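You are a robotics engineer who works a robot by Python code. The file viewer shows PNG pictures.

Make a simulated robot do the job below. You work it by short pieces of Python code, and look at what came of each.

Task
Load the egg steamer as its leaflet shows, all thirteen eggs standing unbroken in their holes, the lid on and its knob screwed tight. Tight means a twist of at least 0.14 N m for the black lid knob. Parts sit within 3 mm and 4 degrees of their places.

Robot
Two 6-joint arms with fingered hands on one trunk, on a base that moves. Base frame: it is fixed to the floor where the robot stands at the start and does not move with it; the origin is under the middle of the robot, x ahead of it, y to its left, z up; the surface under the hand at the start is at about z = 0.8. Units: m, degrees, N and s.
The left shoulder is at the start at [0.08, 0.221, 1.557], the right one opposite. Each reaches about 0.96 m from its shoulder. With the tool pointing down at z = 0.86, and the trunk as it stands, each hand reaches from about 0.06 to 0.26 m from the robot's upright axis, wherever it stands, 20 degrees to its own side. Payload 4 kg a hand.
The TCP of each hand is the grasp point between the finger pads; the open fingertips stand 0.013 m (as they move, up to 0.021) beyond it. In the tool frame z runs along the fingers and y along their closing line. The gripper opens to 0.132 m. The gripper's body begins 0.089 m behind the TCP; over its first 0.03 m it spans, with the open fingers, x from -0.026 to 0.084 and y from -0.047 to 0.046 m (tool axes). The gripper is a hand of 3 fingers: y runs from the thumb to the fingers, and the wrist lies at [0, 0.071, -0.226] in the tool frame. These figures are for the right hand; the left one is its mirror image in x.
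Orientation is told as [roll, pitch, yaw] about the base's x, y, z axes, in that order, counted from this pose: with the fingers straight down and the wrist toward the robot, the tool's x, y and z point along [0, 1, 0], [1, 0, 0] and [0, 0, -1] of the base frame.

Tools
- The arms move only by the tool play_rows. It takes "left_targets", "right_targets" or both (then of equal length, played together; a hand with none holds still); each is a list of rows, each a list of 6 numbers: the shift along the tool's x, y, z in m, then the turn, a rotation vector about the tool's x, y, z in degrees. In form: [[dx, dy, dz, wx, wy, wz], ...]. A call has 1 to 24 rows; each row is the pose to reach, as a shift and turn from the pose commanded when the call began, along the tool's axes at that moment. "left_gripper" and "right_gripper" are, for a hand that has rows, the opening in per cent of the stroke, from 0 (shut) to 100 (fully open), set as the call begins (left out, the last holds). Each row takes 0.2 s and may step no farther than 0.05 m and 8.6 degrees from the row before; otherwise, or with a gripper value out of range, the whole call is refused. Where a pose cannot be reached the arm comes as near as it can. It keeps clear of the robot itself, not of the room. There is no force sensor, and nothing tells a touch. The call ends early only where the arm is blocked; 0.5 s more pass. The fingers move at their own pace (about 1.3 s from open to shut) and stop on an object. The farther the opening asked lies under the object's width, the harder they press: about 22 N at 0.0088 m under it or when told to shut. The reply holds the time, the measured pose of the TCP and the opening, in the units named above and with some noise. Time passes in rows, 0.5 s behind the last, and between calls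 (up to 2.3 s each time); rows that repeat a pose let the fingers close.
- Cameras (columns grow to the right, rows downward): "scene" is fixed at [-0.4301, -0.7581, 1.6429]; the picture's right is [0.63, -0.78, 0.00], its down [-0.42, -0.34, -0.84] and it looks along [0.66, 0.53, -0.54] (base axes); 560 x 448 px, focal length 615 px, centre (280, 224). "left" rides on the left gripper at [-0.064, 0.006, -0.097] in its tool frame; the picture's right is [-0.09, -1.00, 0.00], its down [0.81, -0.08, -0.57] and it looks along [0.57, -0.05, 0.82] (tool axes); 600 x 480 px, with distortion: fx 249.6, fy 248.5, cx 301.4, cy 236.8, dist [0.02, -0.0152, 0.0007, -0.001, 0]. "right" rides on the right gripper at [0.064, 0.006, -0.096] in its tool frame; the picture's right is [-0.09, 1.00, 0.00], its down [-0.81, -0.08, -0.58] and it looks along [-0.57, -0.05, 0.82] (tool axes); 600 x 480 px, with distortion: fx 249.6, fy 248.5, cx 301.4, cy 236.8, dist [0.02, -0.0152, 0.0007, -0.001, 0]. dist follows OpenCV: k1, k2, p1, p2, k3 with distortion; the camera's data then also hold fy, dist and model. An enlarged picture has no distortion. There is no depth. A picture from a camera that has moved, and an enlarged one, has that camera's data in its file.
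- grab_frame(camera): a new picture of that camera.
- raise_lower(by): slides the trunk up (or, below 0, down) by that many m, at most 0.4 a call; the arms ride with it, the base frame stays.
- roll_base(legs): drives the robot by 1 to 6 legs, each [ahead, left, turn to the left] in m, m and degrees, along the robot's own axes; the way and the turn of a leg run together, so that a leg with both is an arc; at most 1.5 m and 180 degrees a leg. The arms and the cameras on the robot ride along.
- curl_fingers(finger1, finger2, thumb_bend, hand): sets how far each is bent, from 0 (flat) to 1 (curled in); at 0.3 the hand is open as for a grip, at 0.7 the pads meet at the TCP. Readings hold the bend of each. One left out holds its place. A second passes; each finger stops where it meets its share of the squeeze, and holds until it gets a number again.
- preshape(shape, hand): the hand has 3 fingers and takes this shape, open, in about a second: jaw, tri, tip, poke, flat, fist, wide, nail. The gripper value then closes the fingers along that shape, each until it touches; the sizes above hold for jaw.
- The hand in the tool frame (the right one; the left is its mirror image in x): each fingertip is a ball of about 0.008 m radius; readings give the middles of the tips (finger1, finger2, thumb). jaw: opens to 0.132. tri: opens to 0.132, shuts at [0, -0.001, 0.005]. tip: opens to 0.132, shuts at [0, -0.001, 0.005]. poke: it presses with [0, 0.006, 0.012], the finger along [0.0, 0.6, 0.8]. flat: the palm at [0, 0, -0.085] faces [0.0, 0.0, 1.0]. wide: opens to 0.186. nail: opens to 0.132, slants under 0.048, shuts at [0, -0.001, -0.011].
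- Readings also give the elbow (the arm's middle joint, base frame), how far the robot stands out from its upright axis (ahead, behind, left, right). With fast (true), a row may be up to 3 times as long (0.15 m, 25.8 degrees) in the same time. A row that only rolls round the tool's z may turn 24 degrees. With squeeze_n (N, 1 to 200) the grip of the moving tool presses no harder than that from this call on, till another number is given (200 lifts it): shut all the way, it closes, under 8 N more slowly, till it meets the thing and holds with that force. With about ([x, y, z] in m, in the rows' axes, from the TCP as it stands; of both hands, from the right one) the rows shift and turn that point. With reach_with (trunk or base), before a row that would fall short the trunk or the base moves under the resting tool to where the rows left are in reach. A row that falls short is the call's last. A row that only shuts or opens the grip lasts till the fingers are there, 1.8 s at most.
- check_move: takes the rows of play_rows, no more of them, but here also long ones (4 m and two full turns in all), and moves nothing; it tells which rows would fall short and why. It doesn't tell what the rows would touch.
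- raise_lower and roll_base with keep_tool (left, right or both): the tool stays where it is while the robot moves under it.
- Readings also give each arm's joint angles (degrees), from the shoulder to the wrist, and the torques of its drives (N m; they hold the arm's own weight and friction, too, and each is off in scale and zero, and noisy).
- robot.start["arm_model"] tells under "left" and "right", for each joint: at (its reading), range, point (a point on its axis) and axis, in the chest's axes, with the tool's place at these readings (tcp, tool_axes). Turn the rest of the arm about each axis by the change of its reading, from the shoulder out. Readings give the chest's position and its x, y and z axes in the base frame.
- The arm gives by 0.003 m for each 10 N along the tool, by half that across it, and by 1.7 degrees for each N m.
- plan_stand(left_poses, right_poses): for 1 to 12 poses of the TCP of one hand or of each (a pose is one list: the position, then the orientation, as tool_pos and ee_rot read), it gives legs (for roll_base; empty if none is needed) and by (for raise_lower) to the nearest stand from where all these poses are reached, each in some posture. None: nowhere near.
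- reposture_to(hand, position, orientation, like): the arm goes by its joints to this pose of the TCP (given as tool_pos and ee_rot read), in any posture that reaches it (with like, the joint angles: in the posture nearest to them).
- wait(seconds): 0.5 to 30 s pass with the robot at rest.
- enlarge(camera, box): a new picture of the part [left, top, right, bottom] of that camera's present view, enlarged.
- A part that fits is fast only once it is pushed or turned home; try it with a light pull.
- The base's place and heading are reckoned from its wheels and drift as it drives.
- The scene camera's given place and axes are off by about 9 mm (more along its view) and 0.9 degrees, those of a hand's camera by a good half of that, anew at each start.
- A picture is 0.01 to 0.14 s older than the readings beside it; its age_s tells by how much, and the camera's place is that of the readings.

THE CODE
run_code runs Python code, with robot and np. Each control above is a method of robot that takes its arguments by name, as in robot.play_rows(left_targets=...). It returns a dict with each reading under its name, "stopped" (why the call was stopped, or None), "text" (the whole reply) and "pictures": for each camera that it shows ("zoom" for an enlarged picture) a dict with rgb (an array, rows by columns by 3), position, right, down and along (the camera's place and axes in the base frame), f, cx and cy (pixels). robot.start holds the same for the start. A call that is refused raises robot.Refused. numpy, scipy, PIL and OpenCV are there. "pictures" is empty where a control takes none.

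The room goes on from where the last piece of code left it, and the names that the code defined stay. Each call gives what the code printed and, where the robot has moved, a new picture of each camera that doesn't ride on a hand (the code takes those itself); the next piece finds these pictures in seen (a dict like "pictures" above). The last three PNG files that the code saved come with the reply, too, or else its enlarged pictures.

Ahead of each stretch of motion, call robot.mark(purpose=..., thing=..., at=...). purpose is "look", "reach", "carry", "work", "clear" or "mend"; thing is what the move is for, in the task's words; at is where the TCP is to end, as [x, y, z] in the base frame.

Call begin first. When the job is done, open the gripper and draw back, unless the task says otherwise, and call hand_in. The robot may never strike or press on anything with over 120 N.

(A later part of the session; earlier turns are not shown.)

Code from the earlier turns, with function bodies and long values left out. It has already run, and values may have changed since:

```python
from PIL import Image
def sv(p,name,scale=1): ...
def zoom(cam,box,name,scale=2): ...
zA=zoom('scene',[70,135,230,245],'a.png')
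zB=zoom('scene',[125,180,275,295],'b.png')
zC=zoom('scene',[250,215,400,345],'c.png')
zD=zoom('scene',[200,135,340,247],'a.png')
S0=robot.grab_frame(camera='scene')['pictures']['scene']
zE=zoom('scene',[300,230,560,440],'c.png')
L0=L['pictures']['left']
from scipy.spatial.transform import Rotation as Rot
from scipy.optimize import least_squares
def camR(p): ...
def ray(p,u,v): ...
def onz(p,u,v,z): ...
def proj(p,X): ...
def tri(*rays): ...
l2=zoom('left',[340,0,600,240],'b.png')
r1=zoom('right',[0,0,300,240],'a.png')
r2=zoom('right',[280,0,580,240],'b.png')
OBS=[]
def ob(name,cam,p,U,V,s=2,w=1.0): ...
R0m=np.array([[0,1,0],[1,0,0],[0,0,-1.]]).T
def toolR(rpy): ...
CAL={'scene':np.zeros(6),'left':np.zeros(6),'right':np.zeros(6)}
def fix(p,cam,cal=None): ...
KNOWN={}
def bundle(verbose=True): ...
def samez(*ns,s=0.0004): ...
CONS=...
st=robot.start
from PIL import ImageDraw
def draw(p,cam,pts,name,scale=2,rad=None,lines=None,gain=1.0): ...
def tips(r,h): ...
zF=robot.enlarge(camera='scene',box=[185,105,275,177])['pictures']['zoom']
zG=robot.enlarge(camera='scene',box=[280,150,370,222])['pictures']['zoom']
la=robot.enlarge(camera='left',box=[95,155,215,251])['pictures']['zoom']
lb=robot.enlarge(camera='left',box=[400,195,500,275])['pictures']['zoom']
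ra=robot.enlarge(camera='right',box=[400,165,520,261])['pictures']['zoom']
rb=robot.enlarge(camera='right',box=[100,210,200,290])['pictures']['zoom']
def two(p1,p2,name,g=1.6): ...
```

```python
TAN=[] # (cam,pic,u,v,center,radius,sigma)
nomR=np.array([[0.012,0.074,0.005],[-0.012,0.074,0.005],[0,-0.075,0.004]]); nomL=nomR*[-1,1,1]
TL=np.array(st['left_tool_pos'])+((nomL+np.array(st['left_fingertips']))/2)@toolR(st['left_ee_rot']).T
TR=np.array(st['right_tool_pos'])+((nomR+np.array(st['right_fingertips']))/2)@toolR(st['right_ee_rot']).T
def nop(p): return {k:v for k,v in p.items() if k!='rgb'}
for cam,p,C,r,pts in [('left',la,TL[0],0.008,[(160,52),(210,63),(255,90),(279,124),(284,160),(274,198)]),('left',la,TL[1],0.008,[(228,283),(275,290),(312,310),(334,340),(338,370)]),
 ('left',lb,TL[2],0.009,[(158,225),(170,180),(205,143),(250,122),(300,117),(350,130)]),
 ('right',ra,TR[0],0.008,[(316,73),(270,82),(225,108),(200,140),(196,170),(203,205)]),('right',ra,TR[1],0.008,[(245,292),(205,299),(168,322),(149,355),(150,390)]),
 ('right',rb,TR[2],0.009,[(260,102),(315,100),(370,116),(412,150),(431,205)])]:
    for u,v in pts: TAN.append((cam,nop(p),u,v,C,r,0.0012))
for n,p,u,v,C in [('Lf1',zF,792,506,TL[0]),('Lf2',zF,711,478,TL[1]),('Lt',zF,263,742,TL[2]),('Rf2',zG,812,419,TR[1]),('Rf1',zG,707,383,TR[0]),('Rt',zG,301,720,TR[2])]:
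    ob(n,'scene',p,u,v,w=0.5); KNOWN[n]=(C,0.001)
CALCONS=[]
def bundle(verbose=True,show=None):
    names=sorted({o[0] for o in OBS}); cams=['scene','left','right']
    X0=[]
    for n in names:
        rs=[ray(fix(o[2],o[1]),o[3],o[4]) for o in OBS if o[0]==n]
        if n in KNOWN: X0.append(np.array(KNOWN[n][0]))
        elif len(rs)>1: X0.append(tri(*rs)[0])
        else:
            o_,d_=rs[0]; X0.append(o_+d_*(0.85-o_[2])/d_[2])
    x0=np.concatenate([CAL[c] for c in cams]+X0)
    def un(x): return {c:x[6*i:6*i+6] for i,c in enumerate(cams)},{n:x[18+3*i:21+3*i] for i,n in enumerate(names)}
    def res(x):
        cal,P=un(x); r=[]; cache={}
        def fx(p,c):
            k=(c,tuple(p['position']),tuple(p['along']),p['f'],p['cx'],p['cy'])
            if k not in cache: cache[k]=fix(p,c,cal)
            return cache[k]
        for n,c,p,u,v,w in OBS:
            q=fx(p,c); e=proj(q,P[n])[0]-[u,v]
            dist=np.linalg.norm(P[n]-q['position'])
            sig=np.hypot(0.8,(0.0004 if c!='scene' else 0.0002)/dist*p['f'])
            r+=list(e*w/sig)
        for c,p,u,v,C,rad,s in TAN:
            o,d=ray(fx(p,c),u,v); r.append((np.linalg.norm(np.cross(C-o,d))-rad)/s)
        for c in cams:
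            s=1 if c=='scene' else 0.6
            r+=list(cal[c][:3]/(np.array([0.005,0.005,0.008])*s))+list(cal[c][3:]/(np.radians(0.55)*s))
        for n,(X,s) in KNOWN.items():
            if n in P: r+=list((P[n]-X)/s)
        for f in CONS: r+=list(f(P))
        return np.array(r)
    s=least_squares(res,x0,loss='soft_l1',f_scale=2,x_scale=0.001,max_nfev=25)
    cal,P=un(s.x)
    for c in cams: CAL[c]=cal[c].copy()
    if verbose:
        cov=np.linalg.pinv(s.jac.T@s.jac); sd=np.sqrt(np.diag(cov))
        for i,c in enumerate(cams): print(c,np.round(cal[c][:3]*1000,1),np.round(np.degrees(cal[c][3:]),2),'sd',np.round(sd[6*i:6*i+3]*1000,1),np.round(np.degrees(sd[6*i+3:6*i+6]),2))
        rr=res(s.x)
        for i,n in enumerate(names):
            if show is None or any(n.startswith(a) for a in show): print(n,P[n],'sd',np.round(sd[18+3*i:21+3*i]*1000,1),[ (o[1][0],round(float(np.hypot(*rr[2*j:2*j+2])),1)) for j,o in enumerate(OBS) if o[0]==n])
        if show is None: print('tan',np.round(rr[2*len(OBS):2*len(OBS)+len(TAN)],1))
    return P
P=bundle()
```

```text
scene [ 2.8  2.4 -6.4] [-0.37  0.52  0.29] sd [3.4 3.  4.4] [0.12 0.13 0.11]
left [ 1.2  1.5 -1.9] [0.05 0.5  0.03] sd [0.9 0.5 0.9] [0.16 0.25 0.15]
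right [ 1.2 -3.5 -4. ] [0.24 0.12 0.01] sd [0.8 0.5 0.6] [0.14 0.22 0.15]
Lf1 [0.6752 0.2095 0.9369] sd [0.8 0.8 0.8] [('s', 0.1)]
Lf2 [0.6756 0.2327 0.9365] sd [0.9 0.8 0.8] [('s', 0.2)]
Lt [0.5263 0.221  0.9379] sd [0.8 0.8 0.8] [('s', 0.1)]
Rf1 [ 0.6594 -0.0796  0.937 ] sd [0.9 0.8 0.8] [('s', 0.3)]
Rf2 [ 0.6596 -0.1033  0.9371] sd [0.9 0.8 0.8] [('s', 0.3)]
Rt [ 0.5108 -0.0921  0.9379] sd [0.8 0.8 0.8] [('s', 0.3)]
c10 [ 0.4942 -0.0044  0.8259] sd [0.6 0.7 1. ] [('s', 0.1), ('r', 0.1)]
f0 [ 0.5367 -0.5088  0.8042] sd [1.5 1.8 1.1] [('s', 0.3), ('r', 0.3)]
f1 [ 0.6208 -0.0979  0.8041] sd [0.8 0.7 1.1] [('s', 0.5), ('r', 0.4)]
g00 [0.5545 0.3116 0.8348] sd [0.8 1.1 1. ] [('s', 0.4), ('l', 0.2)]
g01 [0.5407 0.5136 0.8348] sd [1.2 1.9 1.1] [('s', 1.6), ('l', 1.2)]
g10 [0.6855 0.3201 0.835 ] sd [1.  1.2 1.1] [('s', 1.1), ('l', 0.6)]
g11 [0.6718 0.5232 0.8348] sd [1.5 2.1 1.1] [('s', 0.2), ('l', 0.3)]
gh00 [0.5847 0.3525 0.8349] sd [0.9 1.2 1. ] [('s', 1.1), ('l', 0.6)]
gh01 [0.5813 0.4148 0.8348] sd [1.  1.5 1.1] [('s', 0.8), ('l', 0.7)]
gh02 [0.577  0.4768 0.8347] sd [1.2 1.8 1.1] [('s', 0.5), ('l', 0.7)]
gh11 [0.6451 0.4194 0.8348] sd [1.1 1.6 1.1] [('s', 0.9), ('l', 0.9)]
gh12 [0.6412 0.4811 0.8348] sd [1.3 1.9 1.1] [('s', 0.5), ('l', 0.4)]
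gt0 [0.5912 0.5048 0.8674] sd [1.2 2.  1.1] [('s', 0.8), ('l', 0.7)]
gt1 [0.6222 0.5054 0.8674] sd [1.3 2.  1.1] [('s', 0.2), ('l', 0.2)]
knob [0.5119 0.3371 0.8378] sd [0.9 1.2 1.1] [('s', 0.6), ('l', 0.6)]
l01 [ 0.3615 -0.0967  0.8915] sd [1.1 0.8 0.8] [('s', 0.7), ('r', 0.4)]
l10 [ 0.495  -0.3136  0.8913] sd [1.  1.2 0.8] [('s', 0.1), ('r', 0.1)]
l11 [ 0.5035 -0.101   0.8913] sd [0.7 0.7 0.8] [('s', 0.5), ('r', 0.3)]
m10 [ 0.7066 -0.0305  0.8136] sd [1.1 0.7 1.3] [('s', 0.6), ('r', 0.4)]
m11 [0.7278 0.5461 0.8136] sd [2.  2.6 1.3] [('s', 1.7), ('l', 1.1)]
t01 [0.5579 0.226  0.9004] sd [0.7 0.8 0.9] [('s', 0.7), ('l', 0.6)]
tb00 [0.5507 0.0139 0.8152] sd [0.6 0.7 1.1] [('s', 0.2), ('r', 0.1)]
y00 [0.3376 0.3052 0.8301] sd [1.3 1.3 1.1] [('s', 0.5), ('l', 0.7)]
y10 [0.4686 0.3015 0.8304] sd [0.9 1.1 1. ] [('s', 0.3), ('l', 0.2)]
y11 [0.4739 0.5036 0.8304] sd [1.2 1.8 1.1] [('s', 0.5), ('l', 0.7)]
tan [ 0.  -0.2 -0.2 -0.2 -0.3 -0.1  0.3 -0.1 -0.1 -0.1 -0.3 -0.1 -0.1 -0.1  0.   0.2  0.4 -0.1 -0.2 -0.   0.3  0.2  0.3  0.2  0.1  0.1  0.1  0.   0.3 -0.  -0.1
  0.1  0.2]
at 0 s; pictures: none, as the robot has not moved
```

```python
def Z(p,cam,U,V,z,s=2): return onz(fix(p,cam),U/s,V/s,z)
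def Vz(p,cam,U,V,xy,s=2):
    o,d=ray(fix(p,cam),U/s,V/s); t=((np.array(xy[:2])-o[:2])@d[:2])/(d[:2]@d[:2]); X=o+t*d; return X
def T2(p,c,U,V,q,c2,U2,V2,s=2,s2=2): 
    X,e=tri(ray(fix(p,c),U/s,V/s),ray(fix(q,c2),U2/s2,V2/s2)); return X,round(e[0]*2000,1)
l00=Z(zC,'scene',711,578,0.8913); print('l00',l00)
print('seam',Vz(zC,'scene',706,670,l00),Vz(zC,'scene',133,375,P['l01']))
print('bottom',Vz(zC,'scene',696,815,l00),Vz(zC,'scene',695,828,l00),Vz(zC,'scene',136,525,P['l01']))
print('r seam',Vz(r1,'right',805,787,P['l11']),Vz(r1,'right',880,692,P['l11']))
lc=(P['l01']+P['l10']+P['l11']+l00)/4; print('lid centre',lc)
print('stud',Z(zC,'scene',553,318,0.8913),Vz(zC,'scene',553,283,lc))
for a,b in [(l00,P['l10']),(P['l01'],P['l11']),(l00,P['l01']),(P['l10'],P['l11'])]:
    d=b-a; print(np.linalg.norm(d),np.degrees(np.arctan2(d[1],d[0])))
print('tier')
t00=Z(zD,'scene',621,521,0.9004); t11=Z(zD,'scene',413,153,0.9004); print(P['t01'],t00,t11, Vz(zD,'scene',622,757,t00),Vz(zD,'scene',128,530,P['t01']),Vz(zD,'scene',147,543,P['t01']))
for a,b in [(t00,P['t01']),(P['t01'],t11)]:
    d=b-a; print(np.linalg.norm(d),np.degrees(np.arctan2(d[1],d[0])))
print('green leg',Vz(zA,'scene',853,470,P['g00']),Vz(zA,'scene',487,335,P['g01']))
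print('yellow leg',Vz(zA,'scene',430,718,P['y00']))
print('table corner',Z(zE,'scene',668,868,0.802), Z(zE,'scene',0,497,0.802), Z(zE,'scene',1118,180,0.802),Z(zE,'scene',950,92,0.802))
print('leaflet top',T2(S0,'scene',838,266,S0,'scene',838,266.5,2.2,2.2) if 0 else '', Z(zE,'scene',991,250,0.803),Z(r2,'right',950,715,0.803))
print('carton',Z(zB,'scene',651,740,0.8259),Z(zB,'scene',73,412,0.8259),Z(l2,'left',336,815,0.8259),Vz(zB,'scene',651,790,Z(zB,'scene',651,740,0.8259)))
print('mat',Z(zB,'scene',651,828,0.8136))
# lid handle
for U,V in [(247,778),(462,762),(300,850),(497,843)]: print(Z(r1,'right',U,V,0.884))
```

```text
l00 [ 0.3555 -0.3075  0.8913]
seam [ 0.3558 -0.308   0.8581] [ 0.3612 -0.0964  0.8591]
bottom [ 0.356  -0.3083  0.8037] [ 0.356  -0.3083  0.7987] [ 0.3613 -0.0965  0.8003]
r seam [ 0.5033 -0.1007  0.8601] [ 0.5033 -0.1007  0.8035]
lid centre [ 0.4289 -0.2047  0.8914]
stud [ 0.428  -0.2047  0.8913] [ 0.4283 -0.2038  0.9036]
0.1395789410914125 -2.477668833289984
0.14213630289822685 -1.7107173700489193
0.2108772402850212 88.39116415601735
0.21275642654787402 87.69822385737386
tier
[0.5579 0.226  0.9004] [0.5502 0.0136 0.9004] [0.6978 0.2195 0.9004] [0.5503 0.0134 0.8167] [0.5578 0.2262 0.8155] [0.562  0.2219 0.8101]
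0.21259547170588508 87.922461978558
0.1400075091020107 -2.6830513716074447
green leg [0.5541 0.312  0.8112] [0.5434 0.5115 0.8084]
yellow leg [0.3379 0.305  0.8112]
table corner [ 0.2679 -0.5803  0.802 ] [ 0.2703 -0.256   0.802 ] [ 0.8229 -0.5787  0.802 ] [ 0.8472 -0.4803  0.802 ]
leaflet top  [ 0.7218 -0.5467  0.803 ] [ 0.8085 -0.1358  0.803 ]
carton [0.307  0.002  0.8259] [0.3174 0.2659 0.8259] [0.5028 0.2593 0.8259] [0.3062 0.0028 0.8076]
mat [ 0.2882 -0.0148  0.8136]
[ 0.4159 -0.0796  0.884 ]
[ 0.456  -0.0802  0.884 ]
[ 0.416  -0.0944  0.884 ]
[ 0.4538 -0.0964  0.884 ]
at 0 s; pictures: none, as the robot has not moved
```

```python
AM=st['arm_model']; CH0=np.array(st['chest position']); CA=np.array(st['chest axes'])
JI=[0,1,3,4,5,6]
def fk(h,q,chest=None,full=False):
    m=AM[h]; Rm=np.eye(3); t=np.zeros(3); pts=[]; axs=[]
    for i in range(7):
        a=np.array(m['axis'][i]); p=np.array(m['point'][i]); pts.append(Rm@p+t); axs.append(Rm@a)
        if i==2: continue
        Ri=Rot.from_rotvec(a/np.linalg.norm(a)*np.radians(q[i]-m['at'][i])).as_matrix()
        t=Rm@(p-Ri@p)+t; Rm=Rm@Ri
    c=CH0 if chest is None else np.array(chest)
    pos=c+CA.T@(Rm@np.array(m['tcp'])+t); Rt=CA.T@Rm@np.array(m['tool_axes']).T
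    if full: return pos,Rt,[c+CA.T@p for p in pts],[CA.T@a for a in axs]
    return pos,Rt
print(fk('left',st['left_joint angles']),fk('right',st['right_joint angles']))
def ik(h,pos,Rt,q0,dz=0):
    rg=np.array(AM[h]['range'])[JI]; ch=CH0+[0,0,dz]
    q=np.array(q0,float); q[JI]=np.clip(q[JI],rg[:,0],rg[:,1])
    for it in range(60):
        p,Rr,pts,axs=fk(h,q,ch,True)
        e=np.r_[pos-p,0.3*Rot.from_matrix(Rt@Rr.T).as_rotvec()]
        if np.linalg.norm(e)<2e-4: break
        J=np.array([np.r_[np.cross(axs[i],p-pts[i]),0.3*axs[i]] for i in JI]).T
        dq=np.degrees(J.T@np.linalg.solve(J@J.T+1e-4*np.eye(6),e)); dq*=min(1,20/max(1e-9,np.abs(dq).max()))
        q[JI]=np.clip(q[JI]+dq,rg[:,0],rg[:,1])
    return q,np.linalg.norm(e)
def marg(h,q):
    rg=np.array(AM[h]['range'])[JI]; return min((q[JI]-rg[:,0]).min(),(rg[:,1]-q[JI]).min())
def ikyaw(h,pos,yaw,dz):
    q=np.array(st[h+'_joint angles'],float)
    for y in np.linspace(0,yaw,max(2,int(abs(yaw)/30)+1)): q,e=ik(h,np.array(pos),toolR([0,0,y]),q,dz)
    return q,e
tests=[('right','lid',[.429,-.205,.885],0),('right','lidup',[.429,-.205,.92],0),('right','lidpark',[.37,-.458,.83],0),('right','lidtop',[.429,-.205,1.0],0),
('left','green',[.613,.417,.85],90),('left','green',[.613,.417,.85],-90),('left','gbase',[.429,-.205,.85],90),('left','gbase',[.429,-.205,.85],-90),('left','yel',[.405,.40,.85],-90),('left','ybase',[.429,-.205,1.02],-90),
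('right','tier',[.624,.1165,.89],0),('left','tier',[.624,.1165,.89],0),('left','tier2',[.429,-.205,1.0],0),
('right','egg',[.35,.23,.838],45),('right','egg',[.47,.23,.838],45),('right','egg',[.47,.23,.838],-45),('right','egg',[.35,.04,.838],45),('right','hole',[.40,-.14,.845],45),('right','hole',[.40,-.14,.845],-45),('right','hole',[.40,-.27,1.0],45),('right','knob',[.512,.337,.83],45)]
for h,n,p,y in tests:
    out=[]
    for dz in (0,-0.05,-0.1,-0.15,-0.2):
        q,e=ikyaw(h,p,y,dz); out.append('%5.0f'%marg(h,q) if e<1e-3 else ' x%3.0f'%(e*1000))
    print(h[0],n,p,y,' '.join(out),np.round(ikyaw(h,p,y,-0.05)[0]))
```

```text
(array([0.5976, 0.2227, 0.9439]), array([[ 0.    ,  1.    ,  0.0019],
       [ 1.    ,  0.    ,  0.    ],
       [ 0.    ,  0.0019, -1.    ]])) (array([ 0.5806, -0.0902,  0.9449]), array([[-0.0012,  1.    ,  0.0022],
       [ 1.    ,  0.0012,  0.0006],
       [ 0.0006,  0.0022, -1.    ]]))
r lid [0.429, -0.205, 0.885] 0  x 56  x126  x204  x303  x476 [  -2.    6.    0.   88.    2. -115.    3.]
r lidup [0.429, -0.205, 0.92] 0  x104  x179  x270  x405  x517 [  -2.    6.    0.   96.    2. -115.    3.]
r lidpark [0.37, -0.458, 0.83] 0    10     0  x 54  x110  x169 [  34.   10.    0.   72.  -23. -115.  -37.]
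r lidtop [0.429, -0.205, 1.0] 0  x231  x341  x520  x501  x477 [  -1.    9.    0.  117.    3. -115.    4.]
l green [0.613, 0.417, 0.85] 90  x 46  x 16  x704    11     3 [ 26.  53.   0.   2.  35. -78.  49.]
l green [0.613, 0.417, 0.85] -90  x  9  x557    37    30    24 [ 13.  53.   0.  12. -47. -59. 172.]
l gbase [0.429, -0.205, 0.85] 90  x478    50    44    39    36 [-46.  21.   0.  60.  33. -55. 122.]
l gbase [0.429, -0.205, 0.85] -90  x 56  x 26    12  x 13  x 73 [-55.  44.   0.  22. -21. -99. -32.]
l yel [0.405, 0.4, 0.85] -90    45    39    32    26    19 [  18.   -5.    0.   93.  -39.  -76. -102.]
l ybase [0.429, -0.205, 1.02] -90  x 38  x 95  x145  x190  x227 [ -55.   39.    0.   59.  -28. -115.  -47.]
r tier [0.624, 0.1165, 0.89] 0  x103  x 79  x 57  x 39  x 19 [-29.  60.   0.   2.  16. -96.  24.]
l tier [0.624, 0.1165, 0.89] 0  x 43  x 17  x 13  x100  x173 [-10.  57.   0.   2.   6. -98.   8.]
l tier2 [0.429, -0.205, 1.0] 0     1  x 44  x 91  x132  x168 [ -45.   37.    0.   59.   33. -115.   56.]
r egg [0.35, 0.23, 0.838] 45  x 51  x 20     3  x 66  x139 [ -57.   42.    0.   24.    8. -105.   11.]
r egg [0.47, 0.23, 0.838] 45  x105  x 76  x 47  x 28  x  6 [ -49.   46.    0.   22.    2. -106.    3.]
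r egg [0.47, 0.23, 0.838] -45  x 56  x 23    28  x587    20 [-42.  43.   0.  22.  41. -72.  72.]
r egg [0.35, 0.04, 0.838] 45     3  x 52  x121  x199  x294 [ -44.   11.    0.   71.   -1. -115.   -1.]
r hole [0.4, -0.14, 0.845] 45     2  x 44  x104  x169  x241 [ -19.    2.    0.   84.  -19. -115.  -31.]
r hole [0.4, -0.14, 0.845] -45    11     4  x 24  x 72  x121 [  -4.   -1.    0.   87.   32. -111.   55.]
r hole [0.4, -0.27, 1.0] 45  x 95  x148  x200  x242  x805 [  -1.    1.    0.  113.  -41. -115.  -69.]
r knob [0.512, 0.337, 0.83] 45  x191  x166  x142  x123  x 92 [-51.  59.   0.   2.   3. -97.   6.]
at 0 s; pictures: none, as the robot has not moved
```

```python
LU=0.3766; LF=0.3442
def Rz(a): return Rot.from_euler('z',a,degrees=True).as_matrix()
def Ry(a): return Rot.from_euler('y',a,degrees=True).as_matrix()
def Rx(a): return Rot.from_euler('x',a,degrees=True).as_matrix()
RG=np.array(AM['left']['range'])
def fk2(h,q,stand=(0,0,0),dz=0):
    s=1 if h=='left' else -1
    Rb=Rz(stand[2]); sh=np.array([stand[0],stand[1],1.557+dz])+Rb@np.array([0.081,0.221*s,0])
    R1=Rb@Rz(s*q[0]); R2=R1@Ry(-q[1]); el=sh+R2@[0,0,-LU]; R4=R2@Ry(-q[3]); wr=el+R4@[0,0,-LF]
    R7=R4@Rz(s*q[4])@Ry(-q[5])@Rz(s*q[6]); return sh,el,wr,R7
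sh,el,wr,R7=fk2('left',st['left_joint angles']); RE=R7.T@toolR(st['left_ee_rot']); WT=toolR(st['left_ee_rot']).T@(wr-st['left_tool_pos']); print(el,wr,WT,RE)
sh,el,wr,R7=fk2('right',st['right_joint angles']); print(el,R7.T@toolR(st['right_ee_rot']),toolR(st['right_ee_rot']).T@(wr-st['right_tool_pos']))
```

```text
[0.318  0.221  1.2643] [0.652  0.221  1.1811] [-0.0003  0.0504 -0.2392] [[ 0.      0.7683  0.6401]
 [ 1.      0.      0.    ]
 [ 0.      0.6401 -0.7683]]
[ 0.3072 -0.17    1.2602] [[ 0.0012  0.7686  0.6398]
 [ 1.     -0.0011 -0.0006]
 [ 0.0002  0.6398 -0.7686]] [-0.0043  0.0485 -0.2406]
at 0 s; pictures: none, as the robot has not moved
```

```python
O1=5.82; O2=-6.25
def fk2(h,q,stand=(0,0,0),dz=0):
    s=1 if h=='left' else -1
    Rb=Rz(stand[2]); sh=np.array([stand[0],stand[1],1.557+dz])+Rb@np.array([0.081,0.221*s,0])
    R1=Rb@Rz(s*q[0]); el=sh+R1@Ry(-q[1]-O1)@[0,0,-LU]; R4=R1@Ry(-q[1]-q[3]); wr=el+R4@Ry(-O2)@[0,0,-LF]
    R7=R4@Rz(s*q[4])@Ry(-q[5])@Rz(s*q[6]); return sh,el,wr,R7
sh,el,wr,R7=fk2('left',st['left_joint angles']); RE=R7.T@toolR(st['left_ee_rot']); print(el,wr,toolR(st['left_ee_rot']).T@(wr-st['left_tool_pos']))
sh,el,wr,R7=fk2('right',st['right_joint angles']); print(el,toolR(st['right_ee_rot']).T@(wr-st['right_tool_pos']))
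WT=np.array([0,0.0705,-0.226])
def wrap(a): return (a+180)%360-180
def ik2(h,pos,Rt,stand=(0,0,0),dz=0):
    s=1 if h=='left' else -1
    Rb=Rz(stand[2]); sh=np.array([stand[0],stand[1],1.557+dz])+Rb@np.array([0.081,0.221*s,0])
    w=Rb.T@(np.array(pos)+Rt@WT-sh); D=np.linalg.norm(w)
    if D>LU+LF-0.002: return []
    az=np.degrees(np.arctan2(w[1],w[0])); r=np.hypot(w[0],w[1])
    e=np.degrees(np.arccos(np.clip((D*D-LU*LU-LF*LF)/(2*LU*LF),-1,1)))
    up=np.degrees(np.arctan2(r,-w[2]))-np.degrees(np.arctan2(LF*np.sin(np.radians(e)),LU+LF*np.cos(np.radians(e))))
    q2=up-O1; q4=up+e-O2-q2
    R4=Rb@Rz(az)@Ry(-q2-q4); a,b,c=Rot.from_matrix(R4.T@Rt@RE.T).as_euler('ZYZ',degrees=True)
    out=[]
    for A,B,C in ((a,b,c),(wrap(a+180),-b,wrap(c+180))):
        out.append(np.array([s*az,q2,0,q4,s*A,-B,s*C]))
    return out
def mg(q): return min((q-RG[:,0])[JI].min(),(RG[:,1]-q)[JI].min())
print(ik2('right',st['right_tool_pos'],toolR(st['right_ee_rot'])))
def best(h,p,yaw,stand,dz,br=0):
    o=ik2(h,p,toolR([0,0,yaw]),stand,dz)
    if not o: return None
    return o[br]
yaws=list(range(-180,180,20))
def scan(h,n,p,stand,dz):
    s=''
    for y in yaws:
        q=best(h,p,y,stand,dz); s+='   .' if q is None else ('%4.0f'%mg(q) if mg(q)>0 else '   -')
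    print('%s %-8s'%(h[0],n),s)
pts=[('lid',[.429,-.205,.885]),('lidtop',[.429,-.205,1.02]),('park',[.37,-.458,.83]),('green',[.613,.417,.85]),('yel',[.405,.40,.85]),('tier',[.624,.1165,.89]),('knob',[.512,.337,.83]),('eggA',[.35,.23,.838]),('eggB',[.47,.23,.838]),('eggC',[.35,.04,.838]),('hole',[.40,-.14,.845]),('hole',[.46,-.27,.845])]
for stand,dz in (((0,0,0),-0.1),((0,0.1,0),-0.12)):
    print(stand,dz); print(' '*10,''.join('%4d'%y for y in yaws))
    for h in ('left','right'):
        for n,p in pts: scan(h,n,p,stand,dz)
```

```text
[0.3465 0.221  1.2899] [0.6694 0.221  1.1707] [-0.0003  0.0678 -0.229 ]
[ 0.3354 -0.1637  1.2853] [-0.0002  0.0666 -0.2296]
[array([ -12.6386,   39.7577,    0.    ,   35.1576,    8.8286, -113.8715,   13.3573]), array([ -12.6386,   39.7577,    0.    ,   35.1576, -171.1714,  113.8715, -166.6427])]
(0, 0, 0) -0.1
           -180-160-140-120-100 -80 -60 -40 -20   0  20  40  60  80 100 120 140 160
l lid        41  30  20  10   3   -   -   -   -   4  11  20  31  42  30   4   6  31
l lidtop     24  14   3   -   -   -   -   -   -   -   -   4  15  24  21   1   3  23
l park        .   .   .   .   .   .   .   .   .   .   .   .   .   .   .   .   .   .
l green      21   -  20  45  43  32  23  19   .   .   .   .   .  19  23  32  43  46
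l yel        32   5   8  35  39  26  13   2   -   -   -   -   -   -   3  15  27  40
l tier        6  31  41  30  19  10   3   -   -   -   -   3  11  20  31  42  29   4
l knob       14   -  27  47  35  23  12   2   -   -   -   -   -   7  17  29  41  40
l eggA        -  23  32  34  21   9   -   -   -   -   -   -   -   7  19  32  32  28
l eggB        -  19  44  36  23  11   1   -   -   -   -   -   -  10  21  34  46  23
l eggC       37  38  25  12   1   -   -   -   -   -   -   5  17  30  39  31   2  14
l hole       44  32  21  10   2   -   -   -   -   1   9  19  31  42  34   8   4  31
l hole       40  24   .   .   .   .   .   .   .   .   .   .  29  42  34   4  12  40
r lid         -  16  33  30  17   5   -   -   -   -   -   -   -   2  14  26  34  23
r lidtop      -  10  15  11   -   -   -   -   -   -   -   -   -   -   -   8  16  14
r park       45  36  23  11   1   -   -   -   -   -   0  11  22  35  46  23   -  21
r green       .   .   .   .   .   .   .   .   .   .   .   .   .   .   .   .   .   .
r yel         .   .   .   .   .   .   .   .   .   .   .   .   .   .   .   .   .   .
r tier       36   9   4  31  46  34   .   .   .   .   .   .   .   .   .   .  31  44
r knob        .   .   .   .   .   .   .   .   .   .   .   .   .   .   .   .   .   .
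r eggA       41  42  20   -  22  46  40  29  19  11   6   4   4   4   6  12  20  30
r eggB       50  35   7   9  37  49  39  20   .   .   .   .   .   .   .   .  23  40
r eggC       45  27   -  16  41  37  24  12   2   -   -   -   -   -   -   8  19  32
r hole       14   1  30  38  29  16   5   -   -   -   -   -   -   0  11  24  37  37
r hole        3  30  42  29  17   5   -   -   -   -   -   -   2  13  26  39  36  11
(0, 0.1, 0) -0.12
           -180-160-140-120-100 -80 -60 -40 -20   0  20  40  60  80 100 120 140 160
l lid        44  35   .   .   .   .   .   .   .   .   .  32  40  47  24   -  15  40
l lidtop     26  17   7   -   -   .   .   .   -   -   4  13  23  32  17   -   9  30
l park        .   .   .   .   .   .   .   .   .   .   .   .   .   .   .   .   .   .
l green       6   5  31  43  32  21  12   5   1   -   -   1   5  12  21  32  43  32
l yel        12   1  29  35  26  13   1   -   -   -   -   -   -   -   8  21  34  33
l tier       18  41  35  25  15   8   4   .   .   .   4   8  16  25  36  40  17   -
l knob        -  17  41  36  24  12   2   -   -   -   -   -   -  10  21  33  45  23
l eggA       22  30  32  19   6   -   -   -   -   -   -   -   5  17  30  30  25   -
l eggB       11  36  37  24  12   1   -   -   -   -   -   -   4  16  28  41  28   2
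l eggC       41  28  16   4   -   -   -   -   -   -   0  11  24  36  37  12   1  28
l hole       42  32  22  14  10   .   .   .   .  11  18  27  37  48  26   -  13  38
l hole        .   .   .   .   .   .   .   .   .   .   .   .   .   .   .   .   .   .
r lid        10  31  30  17   5   -   -   -   -   -   -   -   -   9  21  33  26   1
r lidtop      5  14  10   -   -   -   -   -   -   -   -   -   -   -   3  13  13   -
r park       41  29  17   6   -   -   -   -   -   -   6  17  29  41  33   7   5  31
r green       .   .   .   .   .   .   .   .   .   .   .   .   .   .   .   .   .   .
r yel        43  44  18   -  23  48  44  33   .   .   .   .   .   .   .   .   .  36
r tier       22   -  13  37  39  28  19  12   .   .   .   .   .  10  16  25  35  45
r knob       40  33   3  13  42  36   .   .   .   .   .   .   .   .   .   .   .  25
r eggA       38  34   9   2  29  41  29  17   6   -   -   -   -   -   -   4  14  26
r eggB       45  22   -  17  41  39  28  17   8   2   -   -   -   1   7  15  26  37
r eggC       32   9   6  32  35  25  12   1   -   -   -   -   -   -   -  11  24  35
r hole        -  26  33  28  15   3   -   -   -   -   -   -   -   7  19  33  33  17
r hole       21  43  31  19   7   -   -   -   -   -   -   -   8  20  33  41  17   -
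at 0 s; pictures: none, as the robot has not moved
```

```python
WT=np.array([0,0.0672,-0.2293])
for dz in (0,-0.05,-0.1):
  for tilt in (-15,-10,-6,0,6,10,15):
    Rt=Rx(tilt)@toolR([0,0,178]); o=[]
    for p in ([.429,-.205,.885],[.429,-.205,.92],[.429,-.205,1.0],[.37,-.458,.83]):
        q=ik2('right',p,Rt,dz=dz)[0]; o.append(np.round(q[4:]))
    print(dz,tilt,*o)
print(Z(S0,'scene',375,272,0.802,2.2),Z(S0,'scene',120,385,0.802,2.2),Z(S0,'scene',140,475,0.802,2.2))
# leaflet top corners: plane through bottom edge, guess symmetric tent
b1=P['f1']; b0=P['f0']; k1=Z(r2,'right',950,715,0.803); 
mid=(b1+k1)/2
print(Vz(S0,'scene',838,266,mid,2.2))
o,d=ray(fix(S0,'scene'),838/2.2,266/2.2); n=(b1-b0)/np.linalg.norm(b1-b0); t=((b1-o)@n)/(d@n); print(o+t*d)
o,d=ray(fix(S0,'scene'),1207/2.2,417/2.2); t=((b0-o)@n)/(d@n); print(o+t*d)
```

```text
0 -15 [ -30.  -50. -155.] [ -28.  -55. -159.] [ -25.  -67. -166.] [ 23. -35. 124.]
0 -10 [ -22.  -48. -160.] [ -21.  -53. -163.] [ -18.  -66. -168.] [ 28. -41. 121.]
0 -6 [ -16.  -46. -165.] [ -14.  -52. -167.] [ -13.  -65. -170.] [ 31. -45. 120.]
0 0 [  -5.  -45. -172.] [  -5.  -51. -173.] [  -4.  -64. -174.] [ 35. -51. 119.]
0 6 [   6.  -45. -180.] [   5.  -50. -179.] [   5.  -64. -178.] [ 39. -56. 118.]
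0 10 [ 13. -45. 175.] [ 12. -51. 177.] [ 10. -64. 180.] [ 41. -60. 118.]
0 15 [ 22. -46. 169.] [ 20. -52. 172.] [ 17. -64. 177.] [ 44. -64. 118.]
-0.05 -15 [ -27.  -57. -160.] [ -26.  -63. -163.] [ -23.  -75. -169.] [ 19. -43. 129.]
-0.05 -10 [ -20.  -56. -164.] [ -19.  -61. -166.] [ -17.  -74. -171.] [ 24. -48. 127.]
-0.05 -6 [ -14.  -54. -167.] [ -13.  -60. -169.] [ -12.  -73. -172.] [ 28. -52. 125.]
-0.05 0 [  -5.  -53. -173.] [  -4.  -59. -173.] [  -4.  -73. -174.] [ 32. -58. 125.]
-0.05 6 [   5.  -53. -179.] [   5.  -59. -178.] [   4.  -72. -177.] [ 36. -63. 124.]
-0.05 10 [ 12. -53. 178.] [ 11. -59. 179.] [  10.  -72. -178.] [ 38. -67. 124.]
-0.05 15 [ 19. -54. 173.] [ 18. -60. 175.] [ 16. -73. 180.] [ 41. -70. 125.]
-0.1 -15 [ -25.  -65. -165.] [ -24.  -70. -167.] [ -23.  -84. -173.] [ 17. -51. 132.]
-0.1 -10 [ -18.  -63. -167.] [ -18.  -69. -169.] [ -16.  -83. -174.] [ 22. -56. 131.]
-0.1 -6 [ -13.  -62. -170.] [ -12.  -68. -171.] [ -11.  -83. -174.] [ 25. -60. 130.]
-0.1 0 [  -4.  -61. -174.] [  -4.  -67. -174.] [  -4.  -82. -175.] [ 30. -65. 129.]
-0.1 6 [   5.  -61. -178.] [   4.  -67. -177.] [   4.  -82. -176.] [ 34. -70. 130.]
-0.1 10 [ 11. -61. 179.] [  10.  -67. -179.] [   9.  -82. -177.] [ 36. -73. 130.]
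-0.1 15 [ 18. -62. 176.] [ 17. -68. 178.] [  16.  -82. -178.] [ 39. -77. 130.]
[0.8535 0.7132 0.802 ] [0.3954 0.7079 0.802 ] [0.278  0.4999 0.802 ]
[ 0.729  -0.1438  1.0833]
[ 0.7613 -0.1266  1.0677]
[ 0.6824 -0.5385  1.0644]
at 0 s; pictures: none, as the robot has not moved
```

```python
STAND=(0,0.12,0)
def tcp_of(h,q,stand,dz):
    sh,el,wr,R7=fk2(h,q,stand,dz); Rt=R7@RE; return wr-Rt@WT,Rt,el,wr
def handpts(h,pos,Rt,op=0.132):
    s=1 if h=='right' else -1
    loc=np.array([[0.012,op/2+0.016,0.01],[-0.012,op/2+0.016,0.01],[0,-op/2-0.018,0.01],[0.084*s,0.006,-0.1]])
    return pos+loc@Rt.T
def jsim(h,q0,q1,stand,dz):
    for t in np.linspace(0,1,9):
        q=np.array(q0)*(1-t)+np.array(q1)*t; p,Rt,el,wr=tcp_of(h,q,stand,dz); H=handpts(h,p,Rt)
        print('%.2f'%t,np.round(p,3),'min z %.3f max x %.3f'%(H[:,2].min(),H[:,0].max()),'y %.2f..%.2f'%(H[:,1].min(),H[:,1].max()),'wr',np.round(wr,2),'el',np.round(el,2))
qR=ik2('right',[.429,-.205,1.08],toolR([0,0,178]),STAND,0)[0]; print(qR); jsim('right',st['right_joint angles'],qR,STAND,0)
qL=ik2('left',[.613,.417,1.07],toolR([0,0,94]),STAND,0)[0]; print(qL); jsim('left',st['left_joint angles'],qL,STAND,0)
for h,n,p,y,dz in [('right','lid',[.429,-.205,.885],178,-.12),('right','lid',[.429,-.205,.92],178,-.12),('right','park',[.37,-.458,.83],178,-.12),('right','park',[.37,-.458,.98],178,-.12),('left','green',[.613,.417,.85],94,-.12),('left','green',[.613,.417,.98],94,-.12),('left','green',[.55,.15,.98],90,-.12),('left','gb',[.429,-.205,.85],88,-.12),('left','gb',[.429,-.205,.95],88,-.12),
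 ('left','tier',[.624,.1165,.89],178,-.12),('left','tier',[.624,.1165,1.0],178,-.12),('left','tb',[.429,-.205,.935],178,-.12),('left','yel',[.406,.403,.85],88,-.03),('left','yel',[.406,.403,.95],88,-.03),('left','yel',[.42,.2,.98],88,-.03),('left','yb',[.429,-.205,.93],88,-.03),('right','lid',[.429,-.205,1.0],178,-.03)]:
    o=ik2(h,p,toolR([0,0,y]),STAND,dz); print(h,n,p,np.round(o[0]) if o else None, round(mg(o[0])) if o else '')
```

```text
[ 19.8985  -8.9723   0.     127.113   11.5253 -79.9344 164.0237]
0.00 [0.585 0.028 0.943] min z 0.932 max x 0.667 y 0.02..0.11 wr [0.65 0.03 1.17] el [ 0.34 -0.04  1.29]
0.12 [ 0.605 -0.034  0.941] min z 0.916 max x 0.686 y -0.07..0.06 wr [ 0.64 -0.02  1.18] el [ 0.31 -0.07  1.26]
0.25 [ 0.604 -0.095  0.949] min z 0.911 max x 0.672 y -0.16..-0.00 wr [ 0.62 -0.06  1.18] el [ 0.28 -0.09  1.24]
0.38 [ 0.586 -0.147  0.963] min z 0.916 max x 0.656 y -0.22..-0.07 wr [ 0.59 -0.1   1.2 ] el [ 0.25 -0.1   1.22]
0.50 [ 0.554 -0.186  0.979] min z 0.929 max x 0.639 y -0.26..-0.12 wr [ 0.56 -0.13  1.21] el [ 0.21 -0.11  1.2 ]
0.62 [ 0.516 -0.209  0.997] min z 0.951 max x 0.601 y -0.28..-0.15 wr [ 0.51 -0.16  1.23] el [ 0.17 -0.11  1.19]
0.75 [ 0.48  -0.218  1.018] min z 0.981 max x 0.546 y -0.28..-0.17 wr [ 0.47 -0.18  1.25] el [ 0.14 -0.11  1.18]
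0.88 [ 0.45  -0.215  1.044] min z 1.020 max x 0.528 y -0.28..-0.19 wr [ 0.42 -0.2   1.28] el [ 0.1  -0.11  1.18]
1.00 [ 0.429 -0.205  1.08 ] min z 1.070 max x 0.513 y -0.29..-0.19 wr [ 0.36 -0.2   1.31] el [ 0.06 -0.09  1.18]
[  15.1766   27.5077    0.       78.2685   41.6681 -109.1646   91.864 ]
0.00 [0.602 0.341 0.942] min z 0.931 max x 0.684 y 0.26..0.35 wr [0.67 0.34 1.17] el [0.35 0.34 1.29]
0.12 [0.619 0.356 0.952] min z 0.936 max x 0.702 y 0.27..0.39 wr [0.67 0.36 1.19] el [0.34 0.35 1.28]
0.25 [0.63  0.371 0.965] min z 0.944 max x 0.711 y 0.29..0.42 wr [0.67 0.38 1.2 ] el [0.33 0.36 1.28]
0.38 [0.637 0.386 0.979] min z 0.955 max x 0.710 y 0.31..0.44 wr [0.66 0.4  1.22] el [0.32 0.37 1.27]
0.50 [0.639 0.398 0.995] min z 0.970 max x 0.702 y 0.33..0.47 wr [0.66 0.42 1.23] el [0.32 0.37 1.26]
0.62 [0.637 0.408 1.012] min z 0.988 max x 0.704 y 0.34..0.49 wr [0.65 0.44 1.25] el [0.31 0.38 1.26]
0.75 [0.632 0.414 1.03 ] min z 1.009 max x 0.707 y 0.34..0.50 wr [0.64 0.45 1.27] el [0.3  0.38 1.25]
0.88 [0.624 0.417 1.049] min z 1.033 max x 0.704 y 0.33..0.50 wr [0.62 0.47 1.28] el [0.29 0.39 1.25]
1.00 [0.613 0.417 1.07 ] min z 1.060 max x 0.696 y 0.33..0.50 wr [0.61 0.48 1.3 ] el [0.28 0.4  1.24]
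right lid [0.429, -0.205, 0.885] [ 20. -12.   0. 117.  12. -67. 161.] 11
right lid [0.429, -0.205, 0.92] [ 20. -11.   0. 122.  12. -73. 163.] 9
right park [0.37, -0.458, 0.83] [ 58.   6.   0.  89.  34. -73. 120.] 42
right park [0.37, -0.458, 0.98] [ 58.  10.   0. 109.  32. -94. 134.] 21
left green [0.613, 0.417, 0.85] [ 15.  27.   0.  62.  39. -97.  81.] 18
left green [0.613, 0.417, 0.98] [  15.   29.    0.   82.   43. -112.   95.] 3
left green [0.55, 0.15, 0.98] [ -15.   19.    0.   96.   39. -101.  117.] 14
left gb [0.429, -0.205, 0.85] [-54.  38.   0.  44.  30. -53. 130.] 42
left gb [0.429, -0.205, 0.95] [-54.  36.   0.  64.  25. -69. 139.] 33
left tier [0.624, 0.1165, 0.89] [ -25.   23.    0.   75.  -16.  -62. -154.] 18
left tier [0.624, 0.1165, 1.0] [ -25.   26.    0.   89.  -15.  -78. -159.] 13
left tb [0.429, -0.205, 0.935] [ -63.   40.    0.   55.  -35.  -76. -116.] 39
left yel [0.406, 0.403, 0.85] [  22.   -4.    0.   88.   37. -100.   68.] 15
left yel [0.406, 0.403, 0.95] [  22.   -4.    0.  106.   40. -113.   79.] 2
left yel [0.42, 0.2, 0.98] [-12.  -4.   0. 110.  39. -96. 108.] 19
left yb [0.429, -0.205, 0.93] [-54.  39.   0.  41.  31. -51. 128.] 39
right lid [0.429, -0.205, 1.0] [ 20. -11.   0. 121.  12. -71. 162.] 10
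at 0 s; pictures: none, as the robot has not moved
```

```python
from scipy.interpolate import CubicSpline, PchipInterpolator
CMD={}; LAST={}
def sync(r,hs=('left','right')):
    for h in hs: CMD[h]=(np.array(r[h+'_tool_pos'],float),toolR(r[h+'_ee_rot']))
def rep(r,hs=('left','right')):
    LAST.clear(); LAST.update({k:v for k,v in r.items() if k!='pictures'})
    if r['stopped']: print('STOPPED',r['stopped'])
    for h in hs:
        p=np.array(r[h+'_tool_pos']); Rm=toolR(r[h+'_ee_rot'])
        e=''
        if h in CMD: e='err mm %s deg %s'%(np.round((p-CMD[h][0])*1000,1),np.round(np.degrees(Rot.from_matrix(Rm@CMD[h][1].T).as_rotvec()),1))
        print(h,p,r[h+'_ee_rot'],'w',r[h+'_width'],e,'q',r[h+'_joint angles'])
    print('t',r['clock'],'chest',r['chest position'])
def rows_of(h,poses):
    p0,Rc=CMD[h]; return [[float(x) for x in np.r_[Rc.T@(p-p0),np.degrees(Rot.from_matrix(Rc.T@Rm).as_rotvec())]] for p,Rm in poses]
def steps(h,poses):
    ps=[CMD[h]]+list(poses)
    return max(np.linalg.norm(a[0]-b[0]) for a,b in zip(ps,ps[1:])),max(np.degrees(Rot.from_matrix(a[1].T@b[1]).magnitude()) for a,b in zip(ps,ps[1:]))
def DZ(): return LAST['chest position'][2]-1.5566
def chk(h,poses,v=True):
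    m=[]
    for p,Rm in poses:
        o=ik2(h,p,Rm,STAND,DZ()); m.append(round(mg(o[0])) if o else -99)
    if v: print(h,'n',len(poses),'step',np.round(steps(h,poses),3),'margins',m)
    return min(m)
def play(left=None,right=None,lg=None,rg=None,quiet=False,**kw):
    n=max(len(left or []),len(right or [])); a={}
    if left: left=list(left)+[left[-1]]*(n-len(left)); a['left_targets']=rows_of('left',left)
    if right: right=list(right)+[right[-1]]*(n-len(right)); a['right_targets']=rows_of('right',right)
    if lg is not None: a['left_gripper']=float(lg)
    if rg is not None: a['right_gripper']=float(rg)
    r=robot.play_rows(**a,**kw)
    if left: CMD['left']=left[-1]
    if right: CMD['right']=right[-1]
    hs=[h for h,x in (('left',left),('right',right)) if x]
    if quiet and not r['stopped']: LAST.clear(); LAST.update({k:v for k,v in r.items() if k!='pictures'})
    else: rep(r,hs)
    if r['stopped']: print(r['text']); sync(r,hs)
    return r
def dry(left=None,right=None):
    a={}; n=max(len(left or []),len(right or []))
    if left: a['left_targets']=rows_of('left',list(left)+[left[-1]]*(n-len(left)))
    if right: a['right_targets']=rows_of('right',list(right)+[right[-1]]*(n-len(right)))
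    r=robot.check_move(**a); print(r['text'] if isinstance(r,dict) else r)
robot.mark(purpose='reach',thing='lid',at=[0.429,-0.205,0.885])
r=robot.roll_base(legs=[[0,0.12,0]]); sync(r); rep(r); print(r['robot x, y, heading'],list(r['pictures']))
```

```text
left [0.601  0.3394 0.942 ] [0.0, 0.2, 0.0] w 0.1318 err mm [0. 0. 0.] deg [0. 0. 0.] q [0.0, 39.1, 0.0, 36.8, 0.0, -115.8, 0.0]
right [0.5851 0.0254 0.9422] [0.0, 0.1, 0.0] w 0.1319 err mm [0. 0. 0.] deg [0. 0. 0.] q [-12.7, 38.0, 0.0, 38.9, 9.0, -115.9, 13.8]
t 2.2 chest [0.0045, 0.117, 1.5563]
[0.0001, 0.116, -0.1] []
at 2 s; pictures: scene
```

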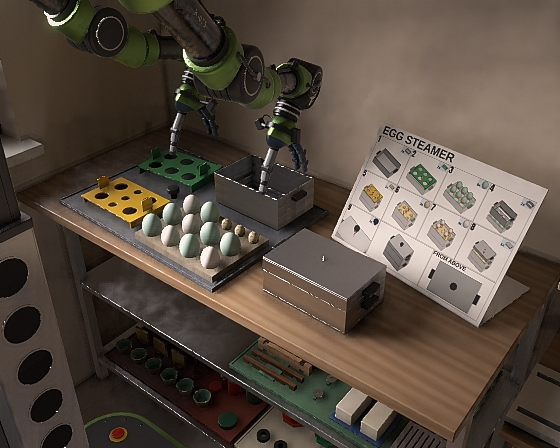

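```python
STAND=(0,0.118,0); S1=dict(LAST)
l4=robot.enlarge(camera='left',box=[130,20,430,260])['pictures']['zoom']
r4=robot.enlarge(camera='right',box=[0,0,420,336])['pictures']['zoom']
zH=robot.enlarge(camera='scene',box=[160,100,320,228])['pictures']['zoom']
draw(l4,'left',[P[n] for n in P if n[0] in 'gk' ],'a.png',gain=1.4)
draw(r4,'right',[P[n] for n in P if n[0] in 'clt' ],'b.png',gain=1.4)
draw(zH,'scene',list(tips(r,'left'))+list(tips(r,'right')),'c.png',rad=0.008,gain=1.4)
```

```text
at 2 s; pictures: a.png, b.png, c.png
```

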